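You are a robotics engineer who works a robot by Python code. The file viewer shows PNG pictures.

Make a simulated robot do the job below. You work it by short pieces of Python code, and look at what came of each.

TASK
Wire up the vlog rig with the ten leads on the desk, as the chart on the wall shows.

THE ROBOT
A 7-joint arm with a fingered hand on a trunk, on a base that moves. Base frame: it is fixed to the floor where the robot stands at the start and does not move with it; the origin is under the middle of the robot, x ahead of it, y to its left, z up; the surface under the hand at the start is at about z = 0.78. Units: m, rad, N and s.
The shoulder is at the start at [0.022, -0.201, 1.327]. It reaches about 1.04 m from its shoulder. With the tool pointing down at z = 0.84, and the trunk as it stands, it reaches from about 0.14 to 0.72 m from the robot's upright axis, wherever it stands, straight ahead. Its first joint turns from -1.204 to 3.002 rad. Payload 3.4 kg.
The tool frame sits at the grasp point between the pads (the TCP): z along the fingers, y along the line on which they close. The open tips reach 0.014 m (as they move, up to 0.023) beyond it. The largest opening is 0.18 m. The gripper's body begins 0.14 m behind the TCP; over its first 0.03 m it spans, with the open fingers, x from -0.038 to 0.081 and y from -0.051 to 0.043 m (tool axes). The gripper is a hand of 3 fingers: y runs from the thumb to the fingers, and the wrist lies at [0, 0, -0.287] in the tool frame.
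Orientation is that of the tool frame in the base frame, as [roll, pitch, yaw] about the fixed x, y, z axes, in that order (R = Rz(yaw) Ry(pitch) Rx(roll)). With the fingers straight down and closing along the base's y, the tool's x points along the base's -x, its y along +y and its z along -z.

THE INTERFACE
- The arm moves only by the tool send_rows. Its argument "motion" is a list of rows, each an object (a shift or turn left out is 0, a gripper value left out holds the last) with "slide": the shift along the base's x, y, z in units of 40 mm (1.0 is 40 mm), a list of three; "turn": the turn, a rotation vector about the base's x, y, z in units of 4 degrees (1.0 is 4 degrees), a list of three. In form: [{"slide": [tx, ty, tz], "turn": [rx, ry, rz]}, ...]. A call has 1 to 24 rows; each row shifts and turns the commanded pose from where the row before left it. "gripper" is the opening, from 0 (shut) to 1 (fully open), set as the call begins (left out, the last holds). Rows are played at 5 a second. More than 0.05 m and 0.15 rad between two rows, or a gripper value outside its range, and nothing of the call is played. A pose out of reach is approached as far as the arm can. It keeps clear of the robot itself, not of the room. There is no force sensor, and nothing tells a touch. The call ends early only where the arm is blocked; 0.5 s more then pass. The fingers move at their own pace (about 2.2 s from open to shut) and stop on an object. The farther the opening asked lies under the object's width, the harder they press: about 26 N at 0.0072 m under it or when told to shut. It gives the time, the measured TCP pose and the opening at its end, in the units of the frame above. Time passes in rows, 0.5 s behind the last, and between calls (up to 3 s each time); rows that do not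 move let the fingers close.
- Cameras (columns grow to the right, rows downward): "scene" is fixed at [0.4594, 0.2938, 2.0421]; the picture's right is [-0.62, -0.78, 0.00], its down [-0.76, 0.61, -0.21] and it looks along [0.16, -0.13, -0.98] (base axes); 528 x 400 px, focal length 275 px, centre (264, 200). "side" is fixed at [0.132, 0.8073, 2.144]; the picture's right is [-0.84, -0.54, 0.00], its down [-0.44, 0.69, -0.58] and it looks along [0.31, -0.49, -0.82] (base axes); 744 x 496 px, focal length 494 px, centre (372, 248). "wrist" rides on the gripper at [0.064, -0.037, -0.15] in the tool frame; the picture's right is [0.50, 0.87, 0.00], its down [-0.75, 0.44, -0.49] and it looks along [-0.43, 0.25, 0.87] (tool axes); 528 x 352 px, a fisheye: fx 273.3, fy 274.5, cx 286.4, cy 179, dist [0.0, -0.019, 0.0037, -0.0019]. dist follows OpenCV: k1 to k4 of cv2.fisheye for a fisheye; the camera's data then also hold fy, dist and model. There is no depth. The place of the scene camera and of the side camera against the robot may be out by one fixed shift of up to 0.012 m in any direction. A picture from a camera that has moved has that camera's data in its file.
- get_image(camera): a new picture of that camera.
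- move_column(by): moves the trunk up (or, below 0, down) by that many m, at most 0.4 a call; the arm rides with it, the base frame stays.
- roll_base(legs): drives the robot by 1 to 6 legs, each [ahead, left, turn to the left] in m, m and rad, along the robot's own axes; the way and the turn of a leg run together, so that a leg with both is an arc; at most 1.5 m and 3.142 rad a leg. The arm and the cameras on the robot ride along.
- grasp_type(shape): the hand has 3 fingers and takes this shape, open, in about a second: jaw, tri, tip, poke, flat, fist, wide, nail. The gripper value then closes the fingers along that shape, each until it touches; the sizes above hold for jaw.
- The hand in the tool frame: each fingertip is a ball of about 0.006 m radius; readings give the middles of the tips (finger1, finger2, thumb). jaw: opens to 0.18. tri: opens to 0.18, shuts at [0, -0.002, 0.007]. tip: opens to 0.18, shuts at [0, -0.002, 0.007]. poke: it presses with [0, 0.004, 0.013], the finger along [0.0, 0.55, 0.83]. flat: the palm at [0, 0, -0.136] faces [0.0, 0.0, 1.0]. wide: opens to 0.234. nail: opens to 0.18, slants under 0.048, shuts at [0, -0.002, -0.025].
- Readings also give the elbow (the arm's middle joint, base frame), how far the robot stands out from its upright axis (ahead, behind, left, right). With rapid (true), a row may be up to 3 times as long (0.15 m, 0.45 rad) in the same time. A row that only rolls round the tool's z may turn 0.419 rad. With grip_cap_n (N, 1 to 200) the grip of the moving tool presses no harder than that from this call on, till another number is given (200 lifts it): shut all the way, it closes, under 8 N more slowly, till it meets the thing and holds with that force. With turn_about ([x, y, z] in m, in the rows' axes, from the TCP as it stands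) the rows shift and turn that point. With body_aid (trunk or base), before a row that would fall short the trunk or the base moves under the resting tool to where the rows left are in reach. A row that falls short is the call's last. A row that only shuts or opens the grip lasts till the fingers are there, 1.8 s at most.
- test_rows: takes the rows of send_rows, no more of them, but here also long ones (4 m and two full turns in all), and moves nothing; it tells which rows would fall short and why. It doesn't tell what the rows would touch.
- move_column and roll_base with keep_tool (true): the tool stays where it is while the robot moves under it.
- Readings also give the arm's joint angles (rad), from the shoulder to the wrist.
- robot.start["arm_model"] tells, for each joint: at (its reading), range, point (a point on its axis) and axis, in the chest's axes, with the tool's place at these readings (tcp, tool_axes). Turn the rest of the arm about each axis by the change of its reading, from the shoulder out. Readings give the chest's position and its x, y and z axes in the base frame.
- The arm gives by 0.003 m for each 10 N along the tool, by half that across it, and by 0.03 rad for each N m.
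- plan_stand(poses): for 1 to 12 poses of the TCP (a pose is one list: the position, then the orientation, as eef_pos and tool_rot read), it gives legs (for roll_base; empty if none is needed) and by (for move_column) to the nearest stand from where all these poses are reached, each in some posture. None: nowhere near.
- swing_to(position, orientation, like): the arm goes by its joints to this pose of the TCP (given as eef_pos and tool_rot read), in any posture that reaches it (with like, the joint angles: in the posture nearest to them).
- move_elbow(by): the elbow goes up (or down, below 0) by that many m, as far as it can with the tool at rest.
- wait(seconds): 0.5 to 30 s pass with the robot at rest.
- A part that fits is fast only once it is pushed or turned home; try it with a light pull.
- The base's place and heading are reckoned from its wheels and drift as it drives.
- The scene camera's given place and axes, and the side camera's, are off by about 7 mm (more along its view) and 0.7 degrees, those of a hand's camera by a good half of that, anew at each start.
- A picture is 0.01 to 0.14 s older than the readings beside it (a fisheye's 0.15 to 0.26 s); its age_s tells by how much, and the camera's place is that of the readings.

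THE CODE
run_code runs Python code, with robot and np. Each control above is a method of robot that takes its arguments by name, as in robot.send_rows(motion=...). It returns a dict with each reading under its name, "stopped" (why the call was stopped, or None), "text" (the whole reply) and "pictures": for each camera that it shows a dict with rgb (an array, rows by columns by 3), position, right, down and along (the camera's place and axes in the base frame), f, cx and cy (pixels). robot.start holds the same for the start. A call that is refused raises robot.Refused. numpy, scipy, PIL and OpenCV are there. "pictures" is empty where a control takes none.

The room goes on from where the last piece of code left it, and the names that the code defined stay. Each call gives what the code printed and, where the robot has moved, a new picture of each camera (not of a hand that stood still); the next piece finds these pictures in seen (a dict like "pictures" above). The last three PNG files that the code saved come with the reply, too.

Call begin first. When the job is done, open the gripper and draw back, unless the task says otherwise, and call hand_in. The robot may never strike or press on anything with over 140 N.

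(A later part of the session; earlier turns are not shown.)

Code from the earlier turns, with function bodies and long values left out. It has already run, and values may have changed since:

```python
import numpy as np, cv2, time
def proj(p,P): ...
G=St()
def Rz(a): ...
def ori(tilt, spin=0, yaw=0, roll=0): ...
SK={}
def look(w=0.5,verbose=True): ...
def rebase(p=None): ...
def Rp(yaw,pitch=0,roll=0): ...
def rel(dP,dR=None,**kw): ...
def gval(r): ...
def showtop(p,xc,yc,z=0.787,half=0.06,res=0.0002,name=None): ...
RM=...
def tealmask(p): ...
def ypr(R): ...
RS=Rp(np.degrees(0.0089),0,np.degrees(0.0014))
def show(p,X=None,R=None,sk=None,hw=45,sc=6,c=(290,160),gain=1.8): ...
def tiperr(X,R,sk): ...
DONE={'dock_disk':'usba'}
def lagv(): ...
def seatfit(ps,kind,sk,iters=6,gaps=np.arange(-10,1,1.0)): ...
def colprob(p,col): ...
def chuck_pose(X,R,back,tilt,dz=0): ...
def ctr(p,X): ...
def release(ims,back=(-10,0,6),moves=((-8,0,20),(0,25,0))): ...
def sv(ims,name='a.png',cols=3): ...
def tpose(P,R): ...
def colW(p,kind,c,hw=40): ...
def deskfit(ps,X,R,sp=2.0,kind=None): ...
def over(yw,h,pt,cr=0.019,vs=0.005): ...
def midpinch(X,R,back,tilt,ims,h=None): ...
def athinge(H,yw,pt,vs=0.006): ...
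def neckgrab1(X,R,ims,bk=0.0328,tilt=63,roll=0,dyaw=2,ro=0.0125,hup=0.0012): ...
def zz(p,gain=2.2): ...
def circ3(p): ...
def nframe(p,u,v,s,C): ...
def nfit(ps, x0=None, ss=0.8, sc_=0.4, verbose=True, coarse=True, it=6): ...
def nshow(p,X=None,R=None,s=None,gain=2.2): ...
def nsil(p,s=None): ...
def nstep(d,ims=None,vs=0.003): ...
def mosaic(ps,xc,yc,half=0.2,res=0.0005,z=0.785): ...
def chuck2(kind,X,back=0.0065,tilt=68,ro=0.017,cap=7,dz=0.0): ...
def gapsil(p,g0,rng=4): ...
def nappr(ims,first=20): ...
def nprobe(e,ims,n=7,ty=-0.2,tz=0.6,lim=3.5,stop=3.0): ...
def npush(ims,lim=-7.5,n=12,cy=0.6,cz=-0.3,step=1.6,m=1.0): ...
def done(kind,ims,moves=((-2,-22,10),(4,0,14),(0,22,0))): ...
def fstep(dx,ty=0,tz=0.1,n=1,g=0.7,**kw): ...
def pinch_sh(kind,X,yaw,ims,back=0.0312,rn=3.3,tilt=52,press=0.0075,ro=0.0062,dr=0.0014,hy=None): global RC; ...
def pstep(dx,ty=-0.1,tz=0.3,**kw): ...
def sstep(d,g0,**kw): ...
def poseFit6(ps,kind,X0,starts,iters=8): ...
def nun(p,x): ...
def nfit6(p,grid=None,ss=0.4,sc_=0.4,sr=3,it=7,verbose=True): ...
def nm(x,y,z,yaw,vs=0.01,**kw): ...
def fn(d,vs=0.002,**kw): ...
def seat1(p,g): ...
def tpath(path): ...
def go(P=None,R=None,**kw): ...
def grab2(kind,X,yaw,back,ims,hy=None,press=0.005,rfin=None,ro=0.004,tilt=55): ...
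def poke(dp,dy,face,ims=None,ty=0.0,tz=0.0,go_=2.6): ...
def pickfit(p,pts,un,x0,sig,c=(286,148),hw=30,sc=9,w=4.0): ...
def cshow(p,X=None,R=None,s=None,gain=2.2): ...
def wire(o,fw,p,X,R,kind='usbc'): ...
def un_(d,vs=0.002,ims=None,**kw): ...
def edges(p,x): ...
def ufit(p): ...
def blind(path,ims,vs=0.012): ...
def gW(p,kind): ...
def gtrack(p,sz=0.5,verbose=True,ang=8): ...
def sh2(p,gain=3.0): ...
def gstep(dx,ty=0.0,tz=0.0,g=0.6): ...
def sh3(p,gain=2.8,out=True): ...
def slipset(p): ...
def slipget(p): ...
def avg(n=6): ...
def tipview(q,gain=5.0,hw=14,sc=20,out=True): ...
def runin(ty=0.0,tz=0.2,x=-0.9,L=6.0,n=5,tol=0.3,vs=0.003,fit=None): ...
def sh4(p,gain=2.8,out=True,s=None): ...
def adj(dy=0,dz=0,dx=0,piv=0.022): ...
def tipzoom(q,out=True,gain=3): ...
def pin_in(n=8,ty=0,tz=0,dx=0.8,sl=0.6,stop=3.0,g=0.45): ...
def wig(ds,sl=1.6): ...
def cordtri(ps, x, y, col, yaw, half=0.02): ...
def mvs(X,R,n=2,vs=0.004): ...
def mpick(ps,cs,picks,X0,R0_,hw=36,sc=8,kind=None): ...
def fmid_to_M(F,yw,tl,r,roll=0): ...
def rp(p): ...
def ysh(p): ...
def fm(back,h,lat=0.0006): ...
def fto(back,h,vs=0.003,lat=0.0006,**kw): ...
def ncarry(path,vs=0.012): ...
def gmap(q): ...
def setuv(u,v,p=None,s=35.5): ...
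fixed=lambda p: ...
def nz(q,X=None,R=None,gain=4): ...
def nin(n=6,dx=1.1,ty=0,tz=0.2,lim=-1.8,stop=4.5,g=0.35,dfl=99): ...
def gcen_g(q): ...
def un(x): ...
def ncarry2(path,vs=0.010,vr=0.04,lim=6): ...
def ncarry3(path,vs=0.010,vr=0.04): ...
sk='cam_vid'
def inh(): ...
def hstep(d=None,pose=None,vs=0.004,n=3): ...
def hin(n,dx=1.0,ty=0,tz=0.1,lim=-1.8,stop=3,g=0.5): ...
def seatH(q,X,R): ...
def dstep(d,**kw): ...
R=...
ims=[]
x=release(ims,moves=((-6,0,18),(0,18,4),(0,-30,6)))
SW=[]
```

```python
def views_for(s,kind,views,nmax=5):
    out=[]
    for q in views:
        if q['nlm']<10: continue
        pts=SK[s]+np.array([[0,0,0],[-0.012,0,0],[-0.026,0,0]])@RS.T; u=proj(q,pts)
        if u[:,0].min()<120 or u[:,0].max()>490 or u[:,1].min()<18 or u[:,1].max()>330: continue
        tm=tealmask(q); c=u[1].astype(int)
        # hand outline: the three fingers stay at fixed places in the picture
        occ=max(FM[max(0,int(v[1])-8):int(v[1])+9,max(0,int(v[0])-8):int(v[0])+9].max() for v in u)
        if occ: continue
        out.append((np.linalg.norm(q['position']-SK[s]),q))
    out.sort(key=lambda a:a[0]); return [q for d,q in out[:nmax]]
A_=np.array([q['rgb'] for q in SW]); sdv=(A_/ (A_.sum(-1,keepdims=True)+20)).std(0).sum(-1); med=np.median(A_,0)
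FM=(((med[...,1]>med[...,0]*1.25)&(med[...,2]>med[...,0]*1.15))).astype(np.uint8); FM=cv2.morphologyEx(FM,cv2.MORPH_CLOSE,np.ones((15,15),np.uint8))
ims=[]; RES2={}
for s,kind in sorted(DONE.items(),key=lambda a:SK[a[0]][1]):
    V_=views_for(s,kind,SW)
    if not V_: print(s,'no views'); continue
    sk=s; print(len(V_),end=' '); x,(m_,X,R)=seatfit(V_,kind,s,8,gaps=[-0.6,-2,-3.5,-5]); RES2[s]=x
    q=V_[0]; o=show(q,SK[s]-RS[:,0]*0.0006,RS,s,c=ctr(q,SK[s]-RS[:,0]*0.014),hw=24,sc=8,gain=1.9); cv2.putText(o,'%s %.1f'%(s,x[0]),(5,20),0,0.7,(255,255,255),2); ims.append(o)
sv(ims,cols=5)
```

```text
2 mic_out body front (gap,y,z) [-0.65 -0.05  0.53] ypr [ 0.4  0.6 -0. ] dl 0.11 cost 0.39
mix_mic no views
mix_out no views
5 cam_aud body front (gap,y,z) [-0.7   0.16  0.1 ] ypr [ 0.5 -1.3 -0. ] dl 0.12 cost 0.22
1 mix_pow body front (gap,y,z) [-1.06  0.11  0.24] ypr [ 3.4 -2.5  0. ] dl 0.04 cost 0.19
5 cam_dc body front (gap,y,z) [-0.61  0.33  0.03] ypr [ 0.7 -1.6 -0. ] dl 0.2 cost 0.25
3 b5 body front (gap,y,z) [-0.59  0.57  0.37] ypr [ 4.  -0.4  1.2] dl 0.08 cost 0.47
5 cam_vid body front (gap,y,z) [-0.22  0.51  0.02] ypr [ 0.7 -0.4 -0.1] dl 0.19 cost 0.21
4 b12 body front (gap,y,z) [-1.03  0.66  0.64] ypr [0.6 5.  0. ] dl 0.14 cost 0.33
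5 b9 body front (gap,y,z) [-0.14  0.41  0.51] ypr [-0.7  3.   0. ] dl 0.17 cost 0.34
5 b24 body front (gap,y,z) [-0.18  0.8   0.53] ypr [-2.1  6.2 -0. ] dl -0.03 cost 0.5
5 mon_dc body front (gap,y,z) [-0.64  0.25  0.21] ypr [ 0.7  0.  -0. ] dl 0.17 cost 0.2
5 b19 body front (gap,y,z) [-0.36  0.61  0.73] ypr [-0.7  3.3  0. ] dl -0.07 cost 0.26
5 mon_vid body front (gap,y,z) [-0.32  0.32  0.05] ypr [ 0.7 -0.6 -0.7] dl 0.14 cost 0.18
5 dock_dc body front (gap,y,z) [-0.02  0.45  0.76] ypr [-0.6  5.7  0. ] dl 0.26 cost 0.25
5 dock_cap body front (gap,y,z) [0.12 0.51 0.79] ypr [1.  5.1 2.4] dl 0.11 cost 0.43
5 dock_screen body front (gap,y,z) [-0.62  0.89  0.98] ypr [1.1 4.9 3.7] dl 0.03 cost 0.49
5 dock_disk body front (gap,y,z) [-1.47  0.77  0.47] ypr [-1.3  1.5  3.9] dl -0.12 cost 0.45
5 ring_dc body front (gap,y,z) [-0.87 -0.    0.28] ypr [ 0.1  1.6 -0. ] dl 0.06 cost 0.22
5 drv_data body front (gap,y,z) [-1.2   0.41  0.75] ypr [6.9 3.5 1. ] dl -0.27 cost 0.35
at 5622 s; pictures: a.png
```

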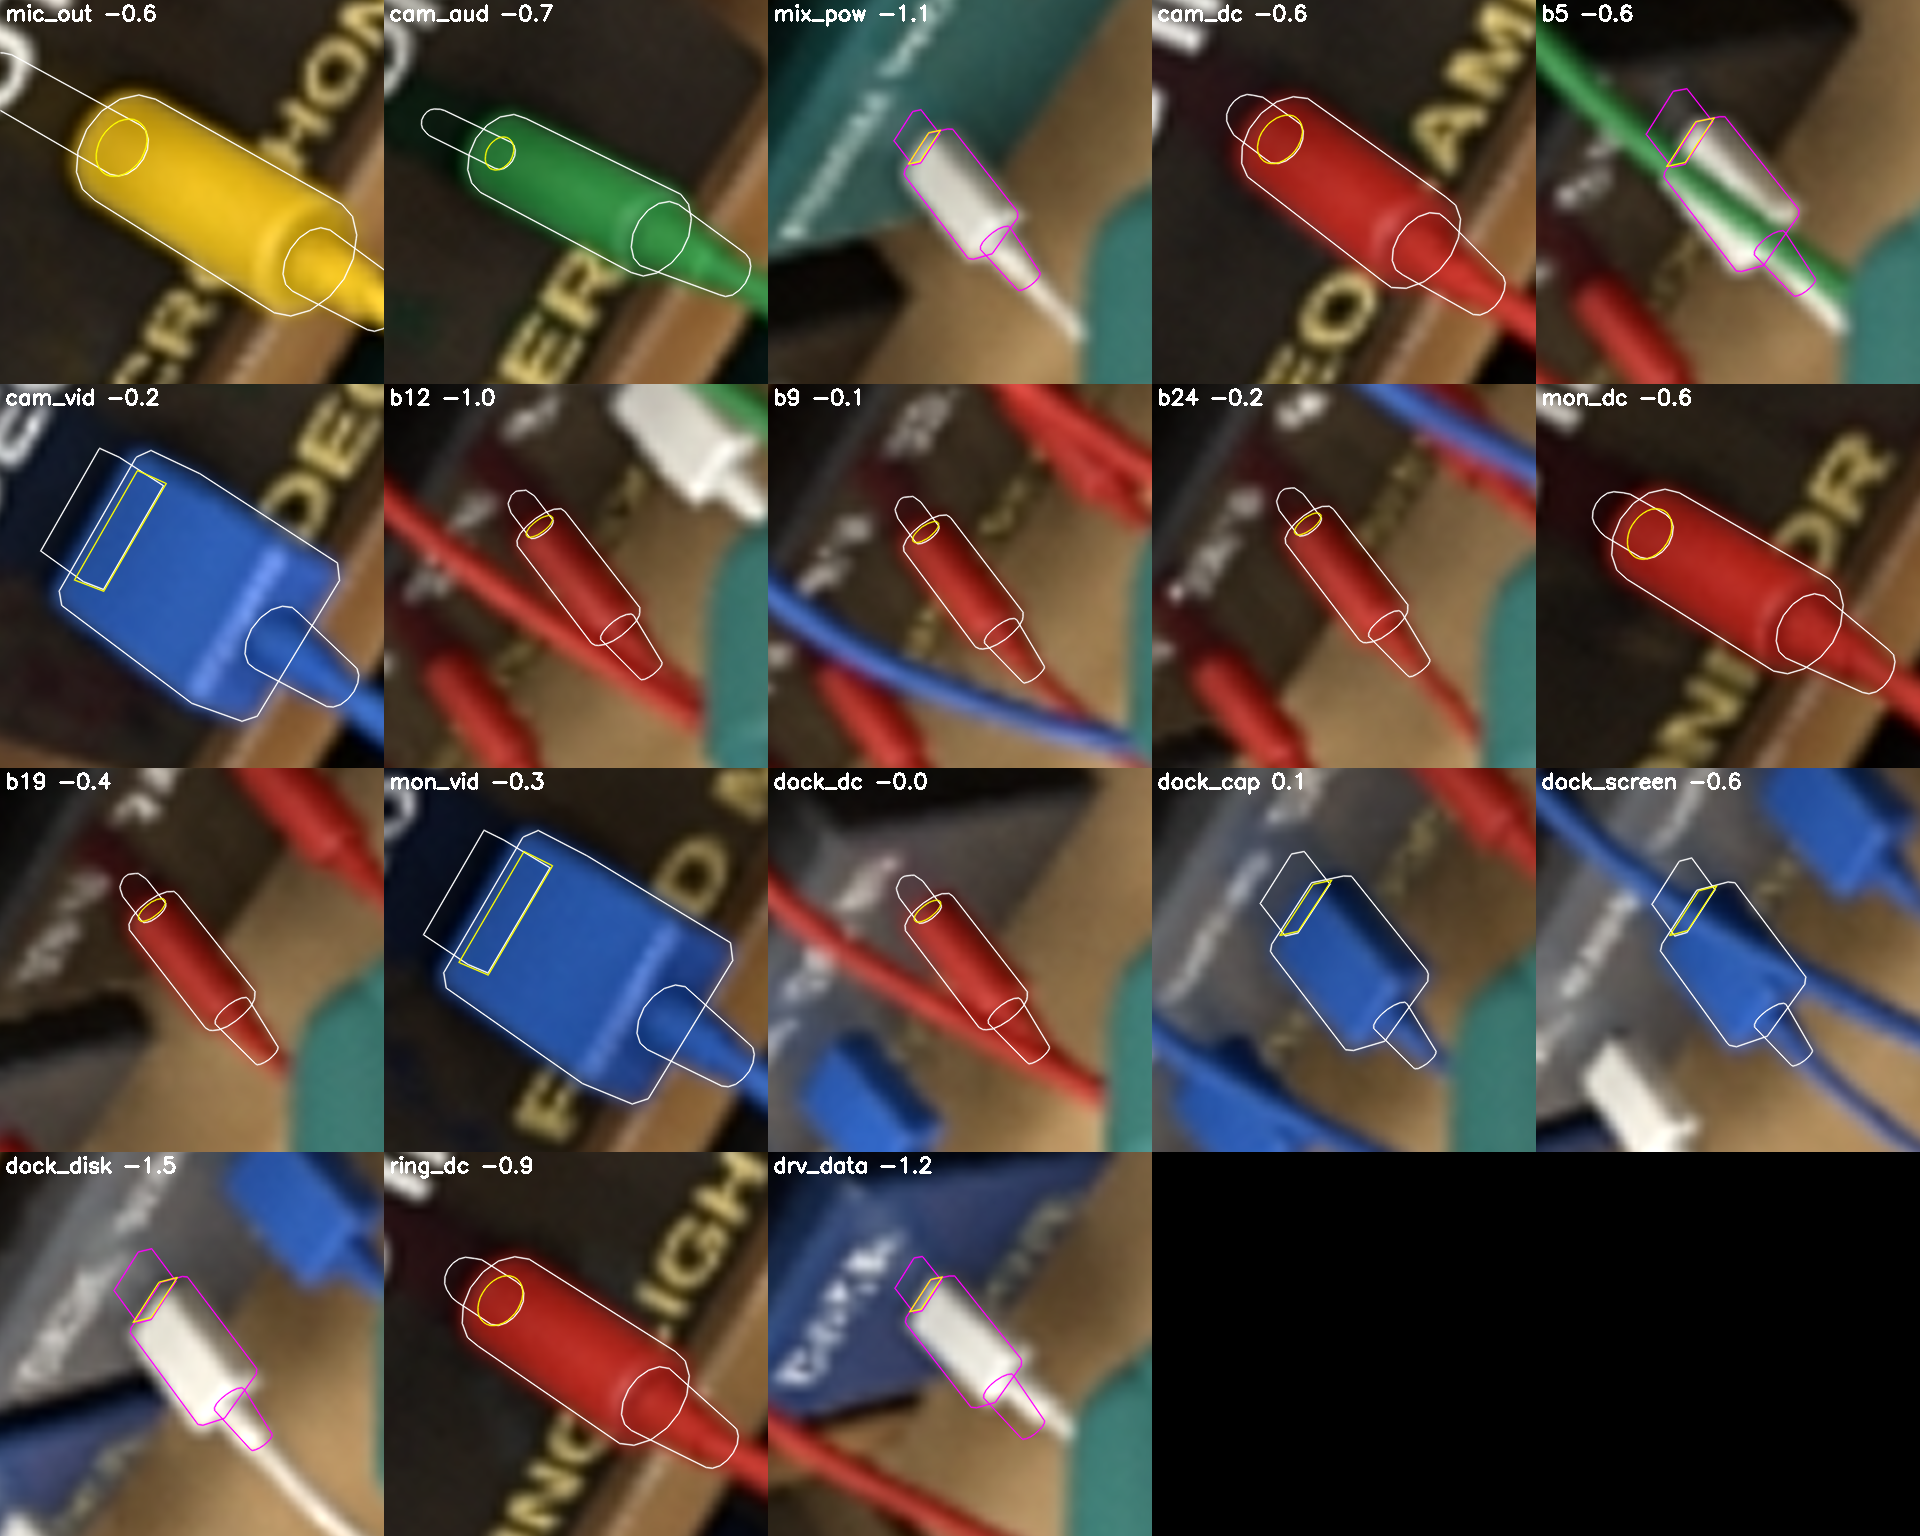

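```python
CV=[]
go(np.array([0.62,0.53,0.94]),ori(45,90,0),quiet=True,vs=0.02,gripper=gval(0.03))
for P,tl_,yw_ in (([0.645,0.535,0.89],45,0),([0.655,0.53,0.86],45,0),([0.655,0.515,0.855],38,0),([0.66,0.54,0.855],38,-12),([0.64,0.52,0.86],45,-15)):
    go(np.array(P),ori(tl_,90,yw_),quiet=True,vs=0.012); CV.append(avg(4)); print(P,G.p['nlm'],G.r['joint angles'])
sv([cv2.resize(np.clip(q['rgb']*1.5,0,255).astype(np.uint8),(636,424)) for q in CV])
```

```text
[0.645, 0.535, 0.89] 5 [1.002, -0.162, -1.663, 1.253, 0.218, -1.398, -1.52]
[0.655, 0.53, 0.86] 5 [0.977, -0.173, -1.689, 1.164, 0.201, -1.318, -1.506]
[0.655, 0.515, 0.855] 5 [0.997, -0.145, -1.625, 1.187, 0.335, -1.328, -1.604]
[0.66, 0.54, 0.855] 4 [0.995, -0.353, -1.613, 0.878, 0.358, -1.361, -1.491]
[0.64, 0.52, 0.86] 7 [0.951, -0.295, -1.672, 1.019, 0.211, -1.484, -1.349]
at 5632 s; pictures: scene, wrist, side, a.png
```

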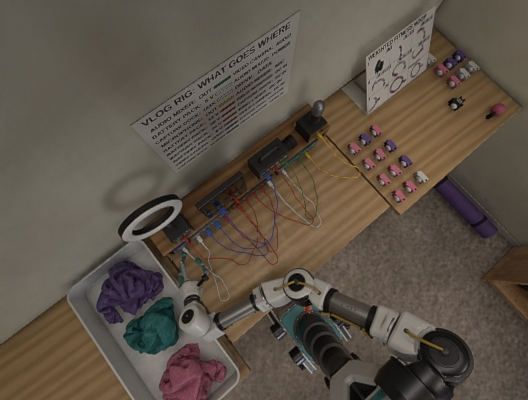

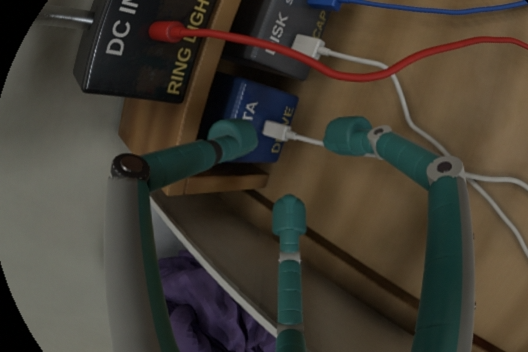

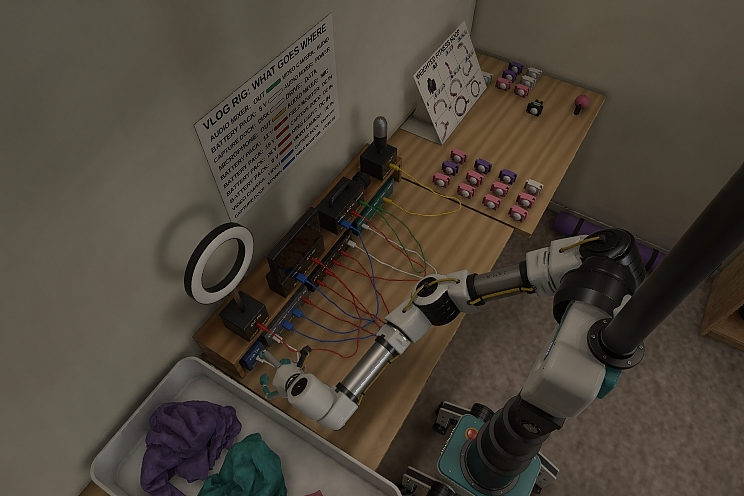

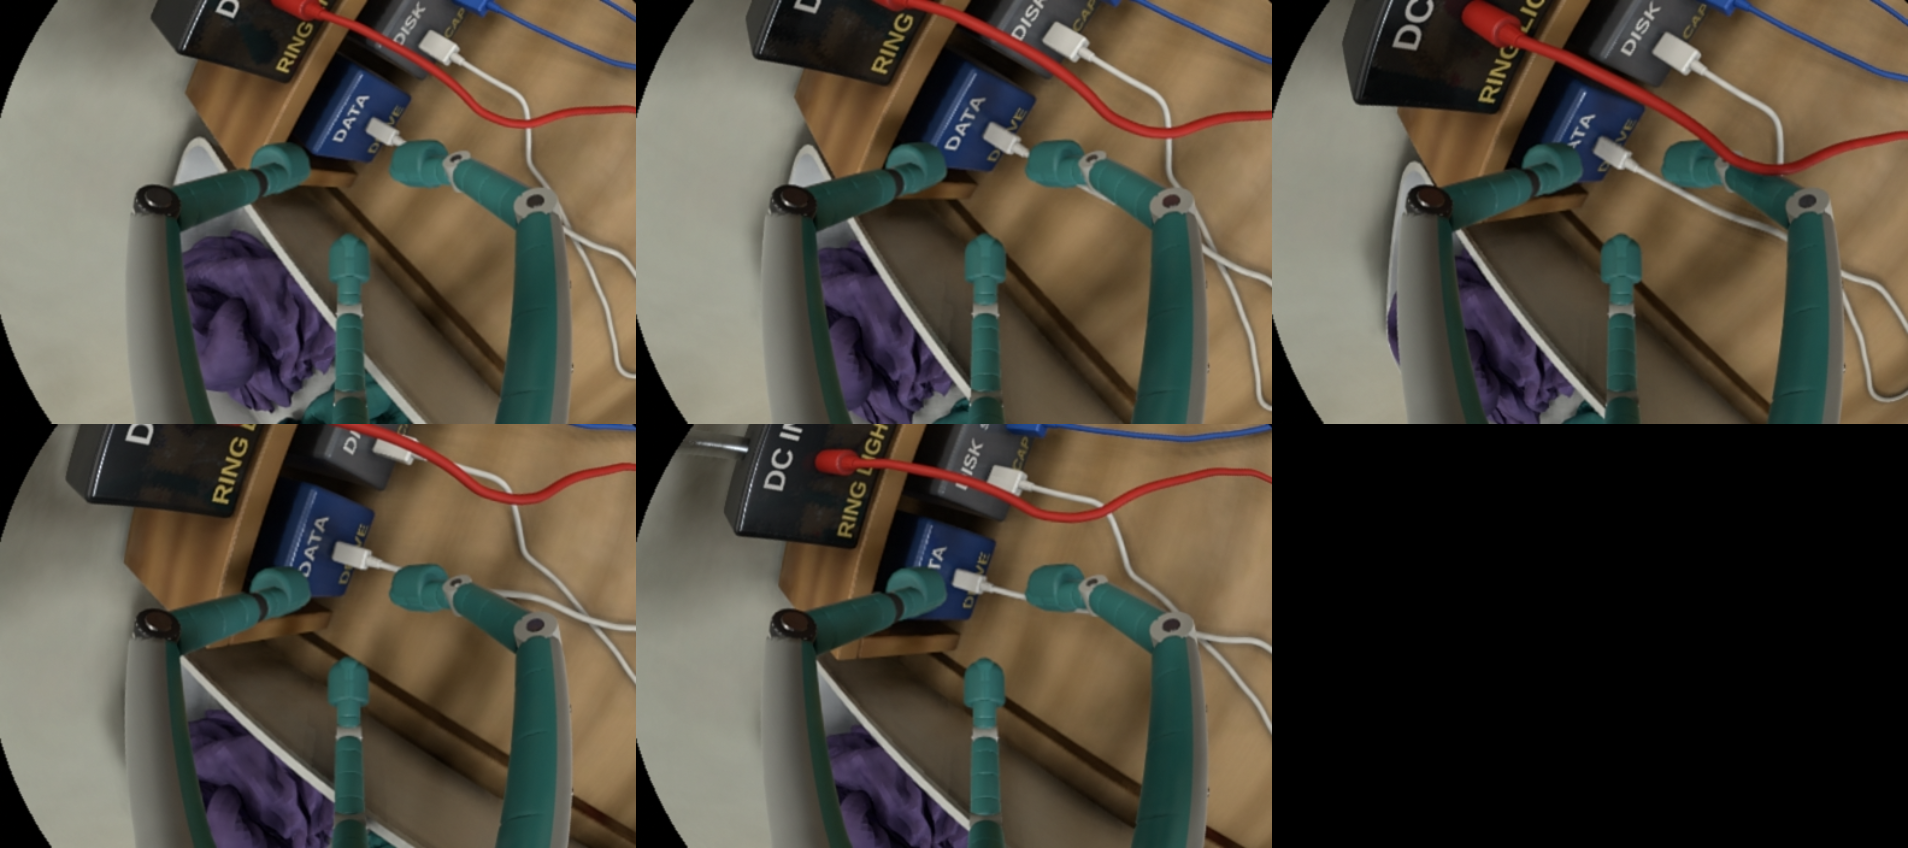

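```python
side_after=robot.get_image(camera='side')['pictures']['side']['rgb'].copy()
go(np.array([0.64,0.518,0.862]),ori(45,90,2),quiet=True,vs=0.008,vr=0.04)
go(np.array([0.64,0.522,0.89]),ori(45,90,2),quiet=True,vs=0.01); go(np.array([0.62,0.52,0.97]),ori(45,90,0),quiet=True,vs=0.015); p=look(0.5,False)
ims=[]
for s,V_ in (('drv_data',CV),('dock_disk',CV[:3])):
    kind=DONE[s]; sk=s; x,(m_,X,R)=seatfit(V_,kind,s,10,gaps=[-0.6,-2,-3.5])
    for q in V_:
        o=show(q,None,None,s,c=ctr(q,SK[s]-RS[:,0]*0.008),hw=20,sc=12,gain=1.6); ims.append(o)
sv(ims,cols=4)
```

```text
drv_data body front (gap,y,z) [-1.34 -0.05  0.05] ypr [ 6.8  0.8 -0.9] dl 0.23 cost 0.23
dock_disk body front (gap,y,z) [-1.67  0.08 -0.58] ypr [-3.1 -2.9 -0.9] dl 0.12 cost 0.17
at 5637 s; pictures: scene, wrist, side, a.png
```

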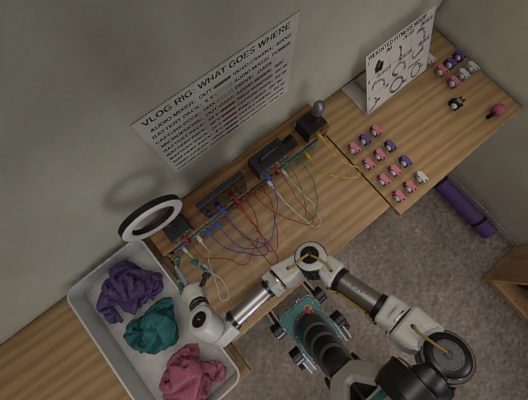

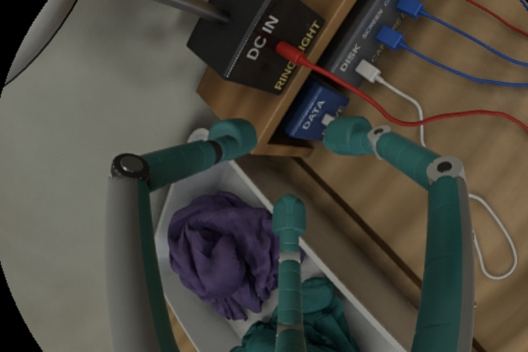

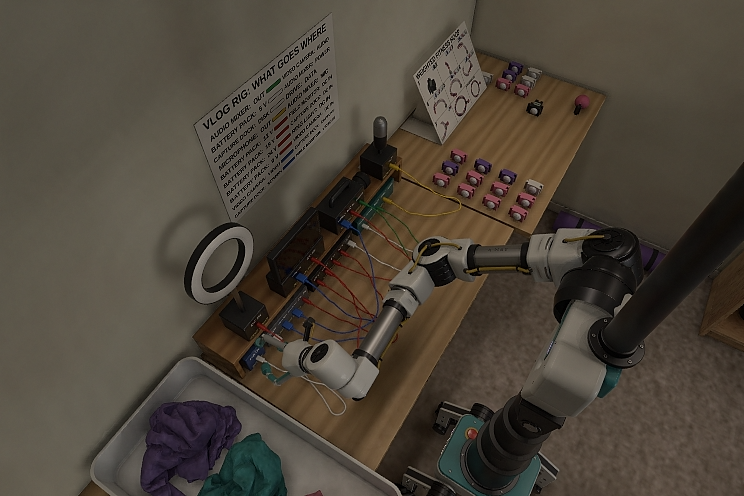

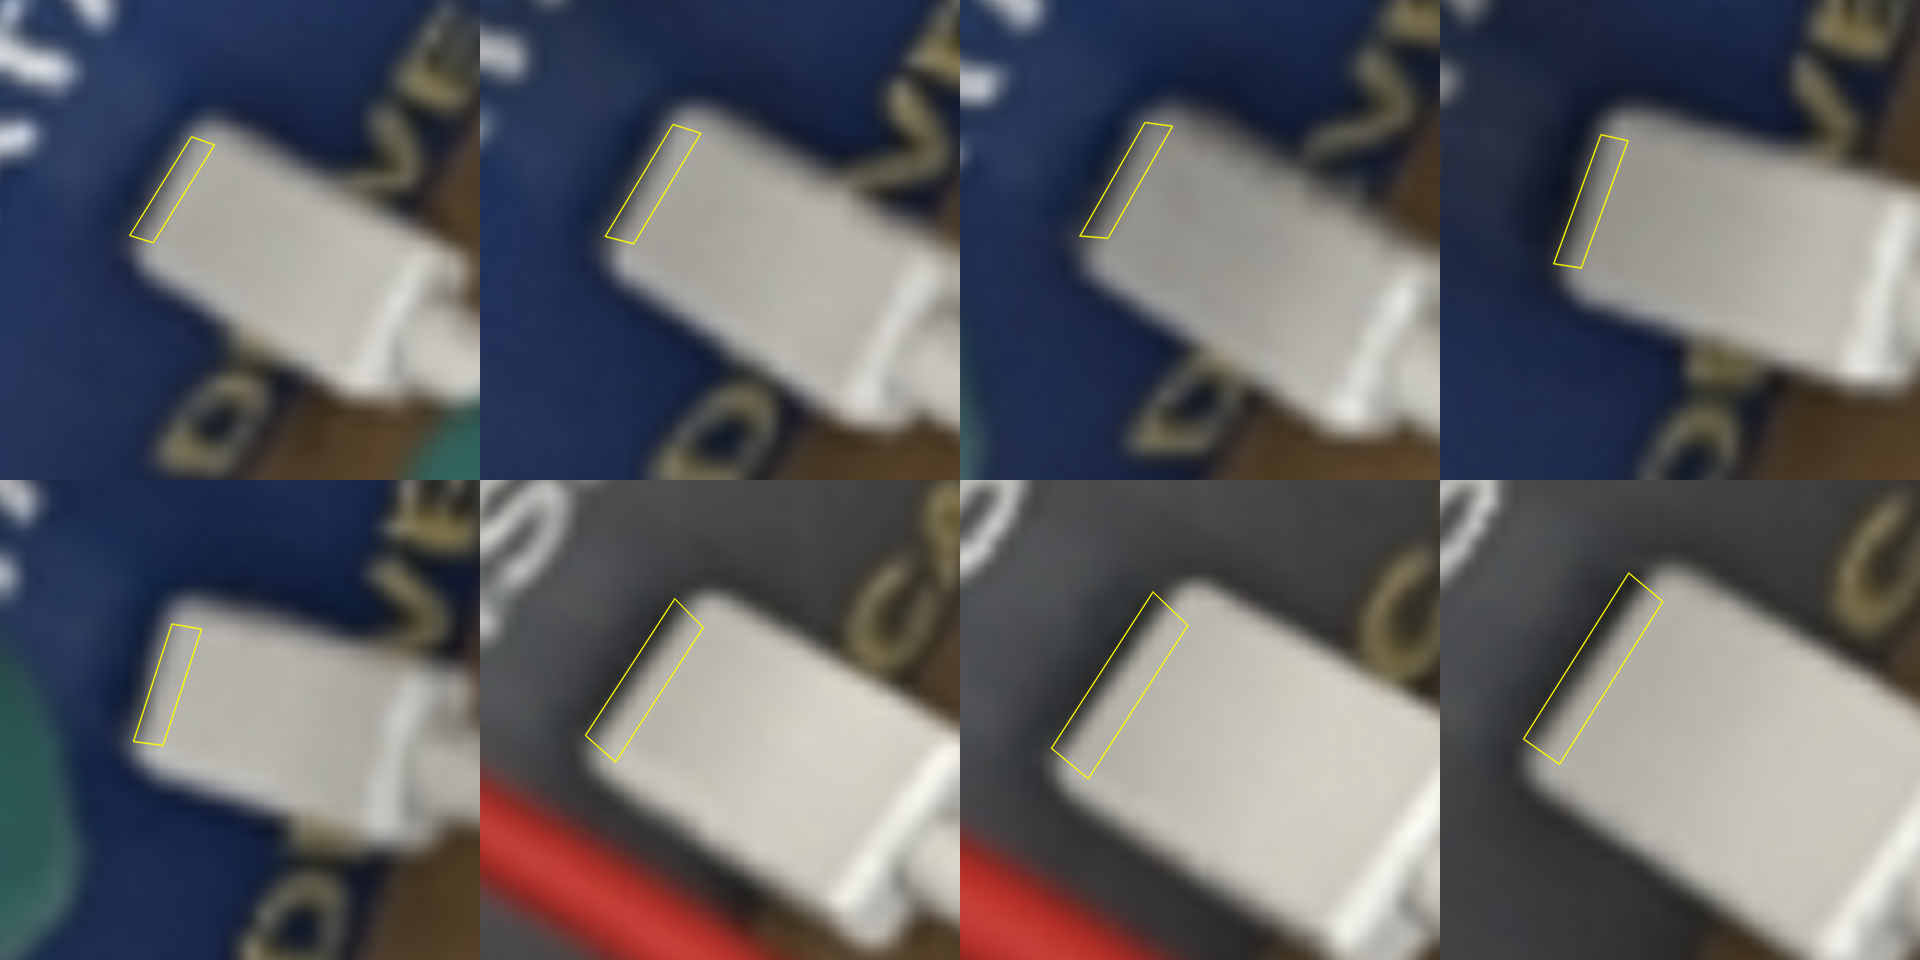

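```python
VV=[SW[-2],SW[-1]]+CV+[p]
def rimy(q,z,x):
    ys=np.arange(0.55,0.68,0.0005); P=np.c_[np.full_like(ys,x),ys,np.full_like(ys,z)]; u=proj(q,P).astype(np.float32)
    v=cv2.remap(q['rgb'].astype(np.float32),u[None,:,0],u[None,:,1],cv2.INTER_LINEAR)[0]; w=v.min(1); w=w*(v[:,2]>0.8*v[:,0])*(v[:,0]>0.85*v[:,1]); i=np.argmax(w>0.75*w.max()); return ys[i],w.max()
for z in (0.87,0.90,0.93,0.96):
    print(z,[('%.0f'%(rimy(q,z,0.66)[0]*1e3)) for q in VV])
sv([showtop(q,0.62,0.55,z=0.93,half=0.12,res=0.0005) for q in VV],cols=4)
for xy,yy in (((0.66,0.463),0),((0.63,0.46),5),((0.60,0.445),30),((0.57,0.42),35),((0.54,0.39),40)):
    VS=[q for q in SW[-5:]]
    res=[]
    a=Rz(yy); s=np.arange(-0.03,0.03,0.0005); Ss=[colprob(q,'red').astype(np.float32) for q in VS]
    for z in np.arange(0.785,0.95,0.002):
        P=np.array([[xy[0],xy[1],z]])+s[:,None]*a[:,1]; tot=0
        for q,S in zip(VS,Ss):
            u=proj(q,P).astype(np.float32); tot=tot+np.clip(cv2.remap(S,u[None,:,0],u[None,:,1],cv2.INTER_LINEAR)[0],0,1)
        i=np.argmax(tot); res.append((tot[i],P[i]))
    b=max(res,key=lambda r:r[0]); print(round(float(b[0]),1),np.round(b[1]*1e3))
```

```text
0.87 ['606', '603', '609', '612', '613', '620', '621', '587']
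0.9 ['586', '590', '582', '576', '574', '589', '587', '596']
0.93 ['566', '577', '555', '550', '567', '558', '553', '575']
0.96 ['550', '564', '561', '558', '553', '550', '550', '555']
5.0 [660. 460. 923.]
4.0 [630. 460. 899.]
3.8 [597. 450. 869.]
4.9 [574. 414. 845.]
4.0 [545. 384. 815.]
at 5637 s; pictures: a.png
```

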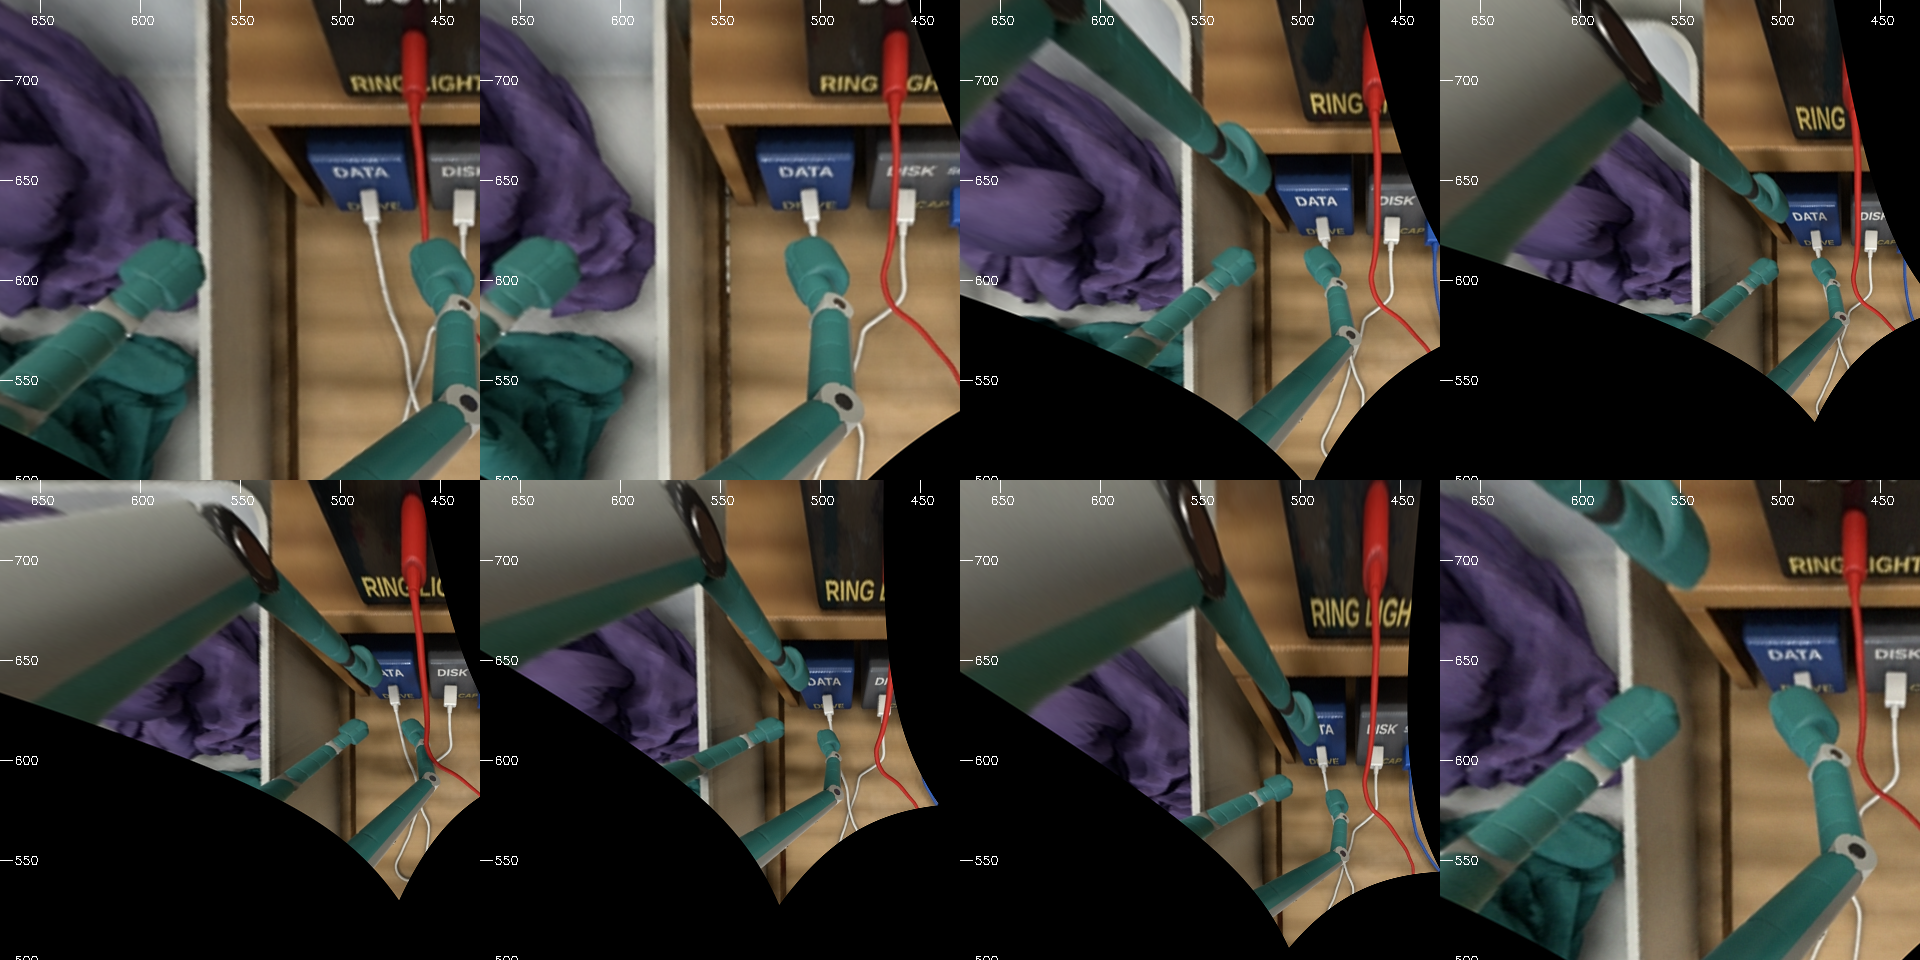

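```python
print(RM['usbc'],RM['usba'],SK['drv_data'],SK['dock_disk'])
sk='drv_data'; kind='usbc'; G.kind=kind
Xd=SK[sk]+RS@np.array([-1.3,0,0])*1e-3; Rd=RS@Rp(6.8,0.8)
X0=Xd+RS@np.array([0,-0.0028,-0.0003])
P,Rt=chuck_pose(X0,RS,RM[kind]['Lb']*1e-3+0.006,68,-0.0025); print(P,tpose(P,Rt))
go(np.array([0.63,0.515,0.93]),ori(55,90,0),quiet=True,vs=0.015,gripper=gval(0.016))
go(np.array([0.655,0.513,0.865]),Rt,quiet=True,vs=0.012); p=look(0.5,False); ims=[cv2.resize(np.clip(p['rgb']*1.5,0,255).astype(np.uint8),(636,424))]
rel(P+[-0.002,0,0.02]-p['Pt'],Rt@p['Rt'].T,vs=0.008); p=look(0.5,False); print(p['nlm'],G.r['joint angles'],G.r['elbow']); ims.append(cv2.resize(np.clip(p['rgb']*1.5,0,255).astype(np.uint8),(636,424)))
ims.append(cv2.resize(show(p,Xd,Rd,sk,c=(290,145),hw=35,sc=6,gain=1.8),(424,424)))
sv([np.hstack(ims)])
```

```text
{'rnd': 0, 'Lb': 23.4, 'wb': 12.6, 'hb': 7.2, 'ch': 1.0, 'Lt': 6.5, 'wt': 8.5, 'ht': 2.3, 'r0': 3.5, 'r1': 2.7, 'Lr': 10.8} {'rnd': 0, 'Lb': 26, 'wb': 16.5, 'hb': 8.1, 'ch': 1.0, 'Lt': 8.9, 'wt': 12.15, 'ht': 3.8, 'r0': 3.6, 'r1': 2.6, 'Lr': 11} [0.7094 0.5131 0.8167] [0.7101 0.4349 0.8165]
[0.6722 0.5108 0.8165] every row is in reach
6 [0.895, -0.173, -1.948, 0.974, -0.234, -1.248, -1.122] [0.3041, 0.1897, 1.0829]
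at 5643 s; pictures: scene, wrist, side, a.png
```

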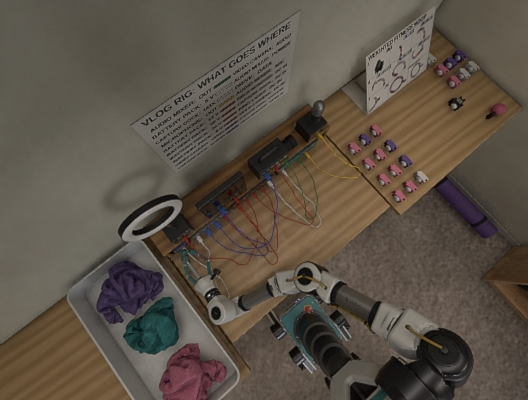

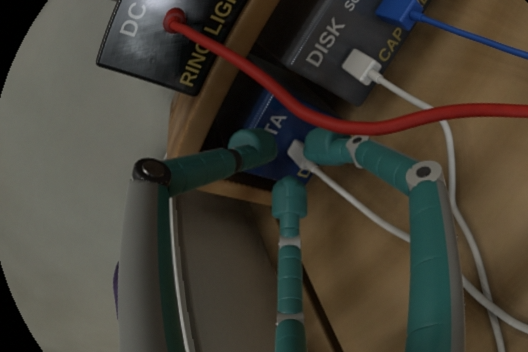

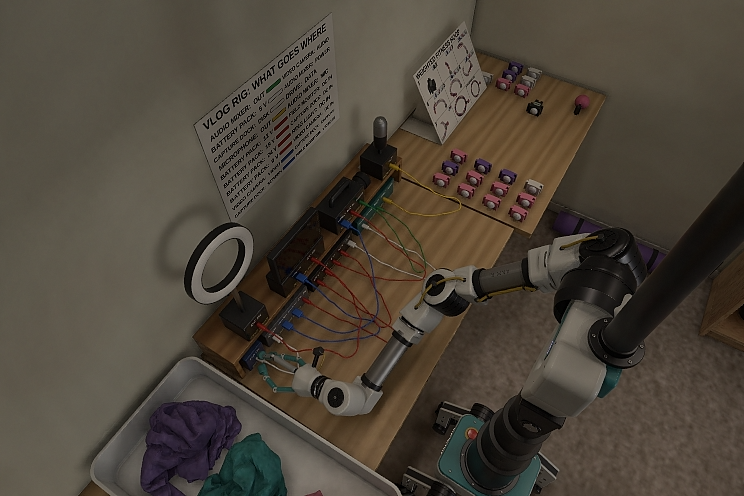

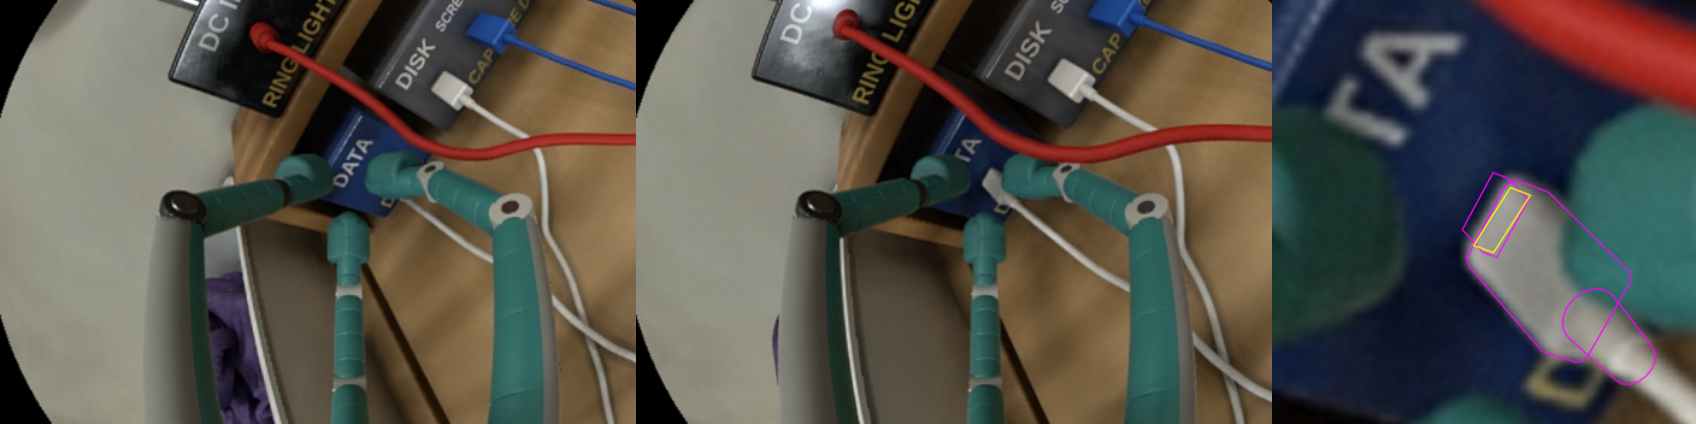

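```python
ims=[]; p=chuck2(kind,X0,back=0.0065,dz=-0.0025,tilt=68,ro=0.016,cap=6); ims.append(nshow(p,Xd,Rd,sk,gain=2))
p=npush(None,lim=-6.5,n=8,cy=0.2,cz=0.2,step=1.4); ims.append(nshow(p,None,None,sk,gain=2)); sv(ims)
```

```text
chuck cen [-30.9  -1.6  -2.7] w 0.0014 [[6.8, 3.8, 7.2], [-7.5, 4.1, 7.0], [-0.1, -8.3, 7.6]]
[0.8 0.6 0.6] cen [-31.   -1.9  -2.9] lag [-0.4 -0.2 -0.5] w 0.0018
[1.4 0.6 0.6] cen [-30.9  -0.2  -2.4] lag [-1.7  0.9 -0.7] w 0.0017
[1.4 0.2 0.6] cen [-30.4   0.2  -1.7] lag [-2.5  1.1 -0.5] w 0.0015
[ 1.4 -0.   0.6] cen [-29.7   1.5  -2.8] lag [-3.2  1.7 -1.4] w 0.0021
[ 1.4 -0.6  0.6] cen [-29.2   0.8  -2. ] lag [-4.1  1.7 -1.1] w 0.0021
[ 1.4 -0.4  0.6] cen [-28.8   0.3  -1.9] lag [-4.7  1.8 -1.1] w 0.0019
[ 1.4 -0.   0.6] cen [-28.2  -0.   -1.4] lag [-5.8  2.  -1.2] w 0.0019
[1.4 0.1 0.6] cen [-28.6   0.5  -1.7] lag [-6.9  2.  -1.2] w 0.0019
[[6.5, 7.2, 7.3], [-6.3, 6.3, 7.4], [0.3, -5.4, 6.4]]
at 5656 s; pictures: scene, wrist, side, a.png
```

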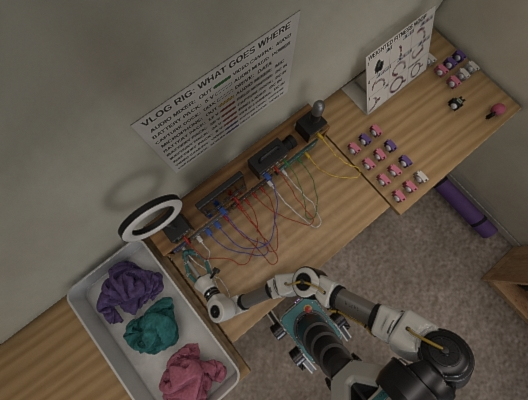

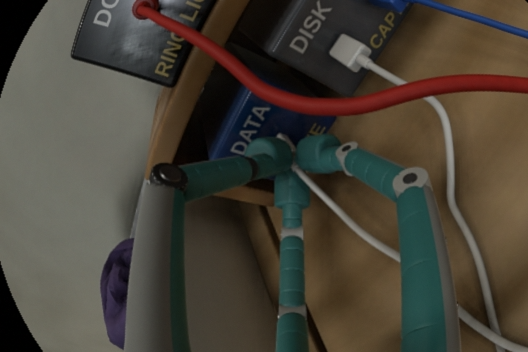

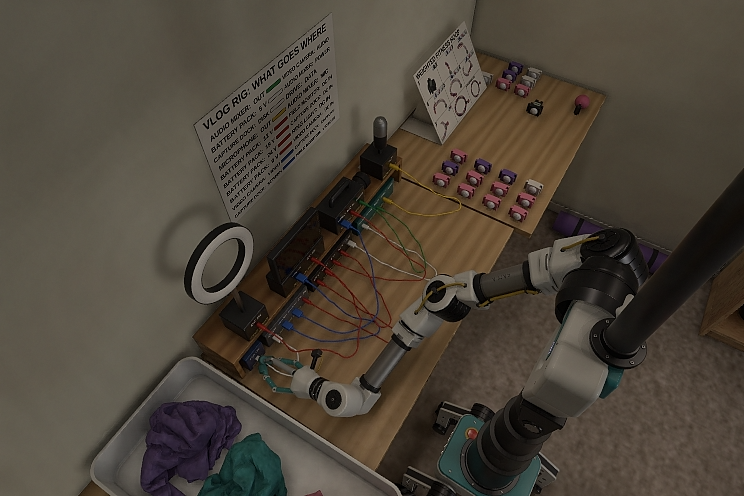

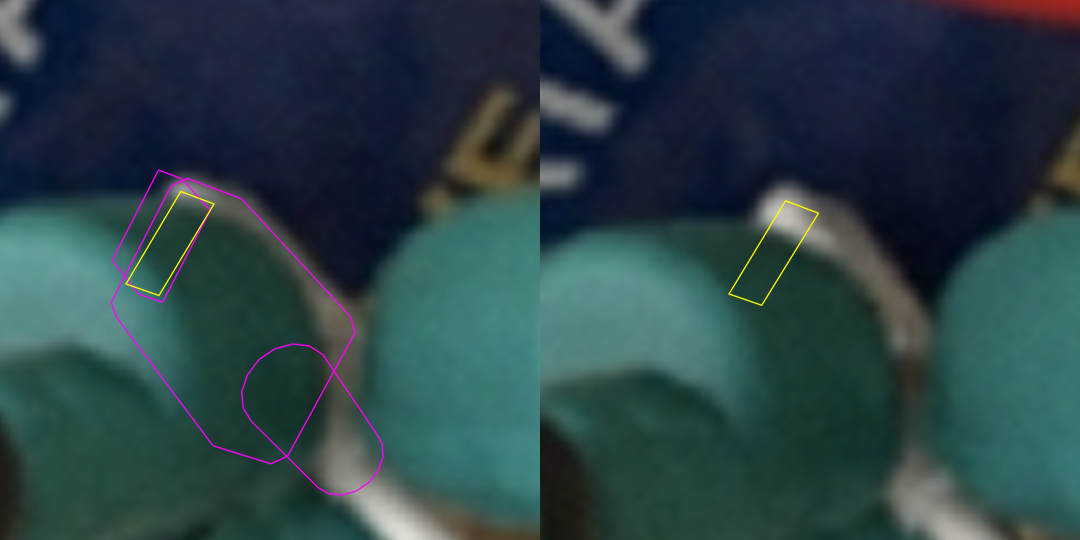

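```python
ims=[]; x=done(kind,ims,moves=((2,0,8),(4,3,10),(2,4,6))); print(x); sv(ims)
```

```text
[-6.9  1.8 -1.1] cen [-29.    0.5  -0.9] lag [-1.   0.  -0.7] w 0.0018
drv_data body front (gap,y,z) [-0.82  0.15  0.49] ypr [ 1.5 -0.4  2.6] dl 0.19 cost 0.23
[-0.8206  0.1505  0.4854  1.5484 -0.3666  0.1913  2.5863]
at 5664 s; pictures: scene, wrist, side, a.png
```

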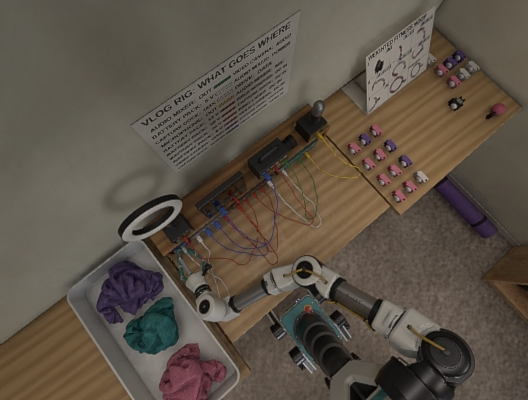

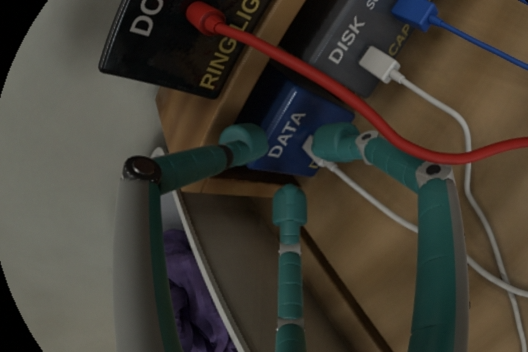

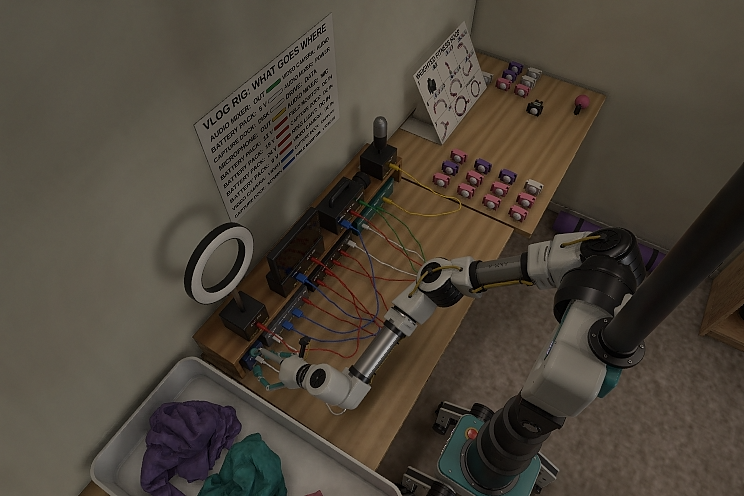

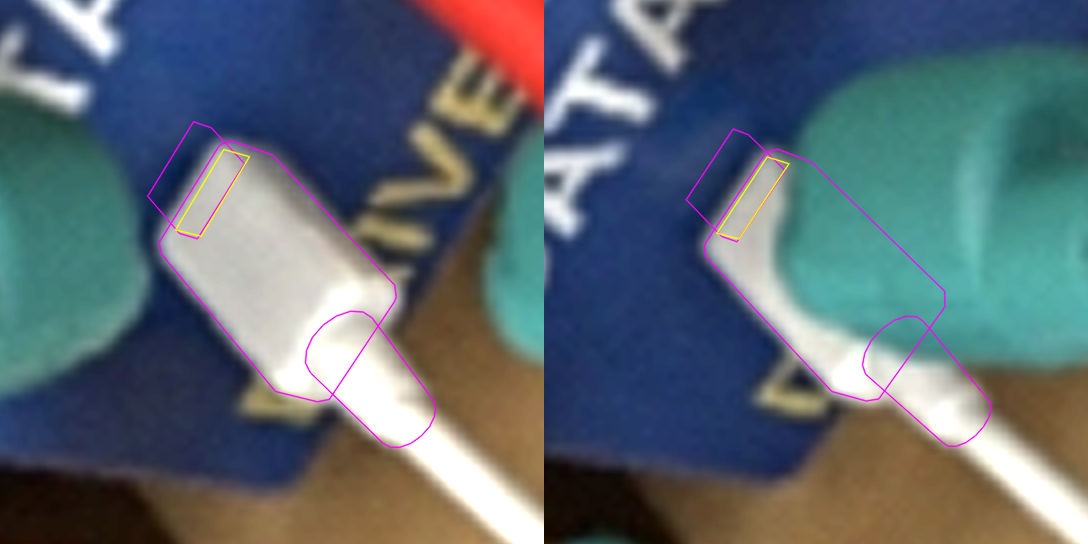

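```python
def pic(p): return cv2.resize(np.clip(p['rgb']*1.5,0,255).astype(np.uint8),(636,424))
rebase(); ims=[]
go(np.array([0.645,0.522,0.875]),ori(56,90,0),quiet=True,vs=0.008,gripper=gval(0.016)); go(np.array([0.62,0.522,0.98]),ori(56,90,0),quiet=True,vs=0.015)
go(np.array([0.62,0.395,0.98]),ori(60,90,0),quiet=True,vs=0.02); go(np.array([0.63,0.395,0.885]),ori(64,90,0),quiet=True,vs=0.015); p=look(0.5,False); ims.append(pic(p))
go(np.array([0.658,0.402,0.858]),ori(66,90,0),quiet=True,vs=0.008); p=look(0.5,False); ims.append(pic(p))
go(np.array([0.664,0.422,0.848]),ori(66,90,0),quiet=True,vs=0.006); p=look(0.5,False); ims.append(pic(p)); print(p['nlm'],G.r['joint angles'])
sv(ims)
```

```text
12 [0.923, 0.08, -1.894, 1.309, -0.255, -1.321, -1.176]
at 5676 s; pictures: scene, wrist, side, a.png
```

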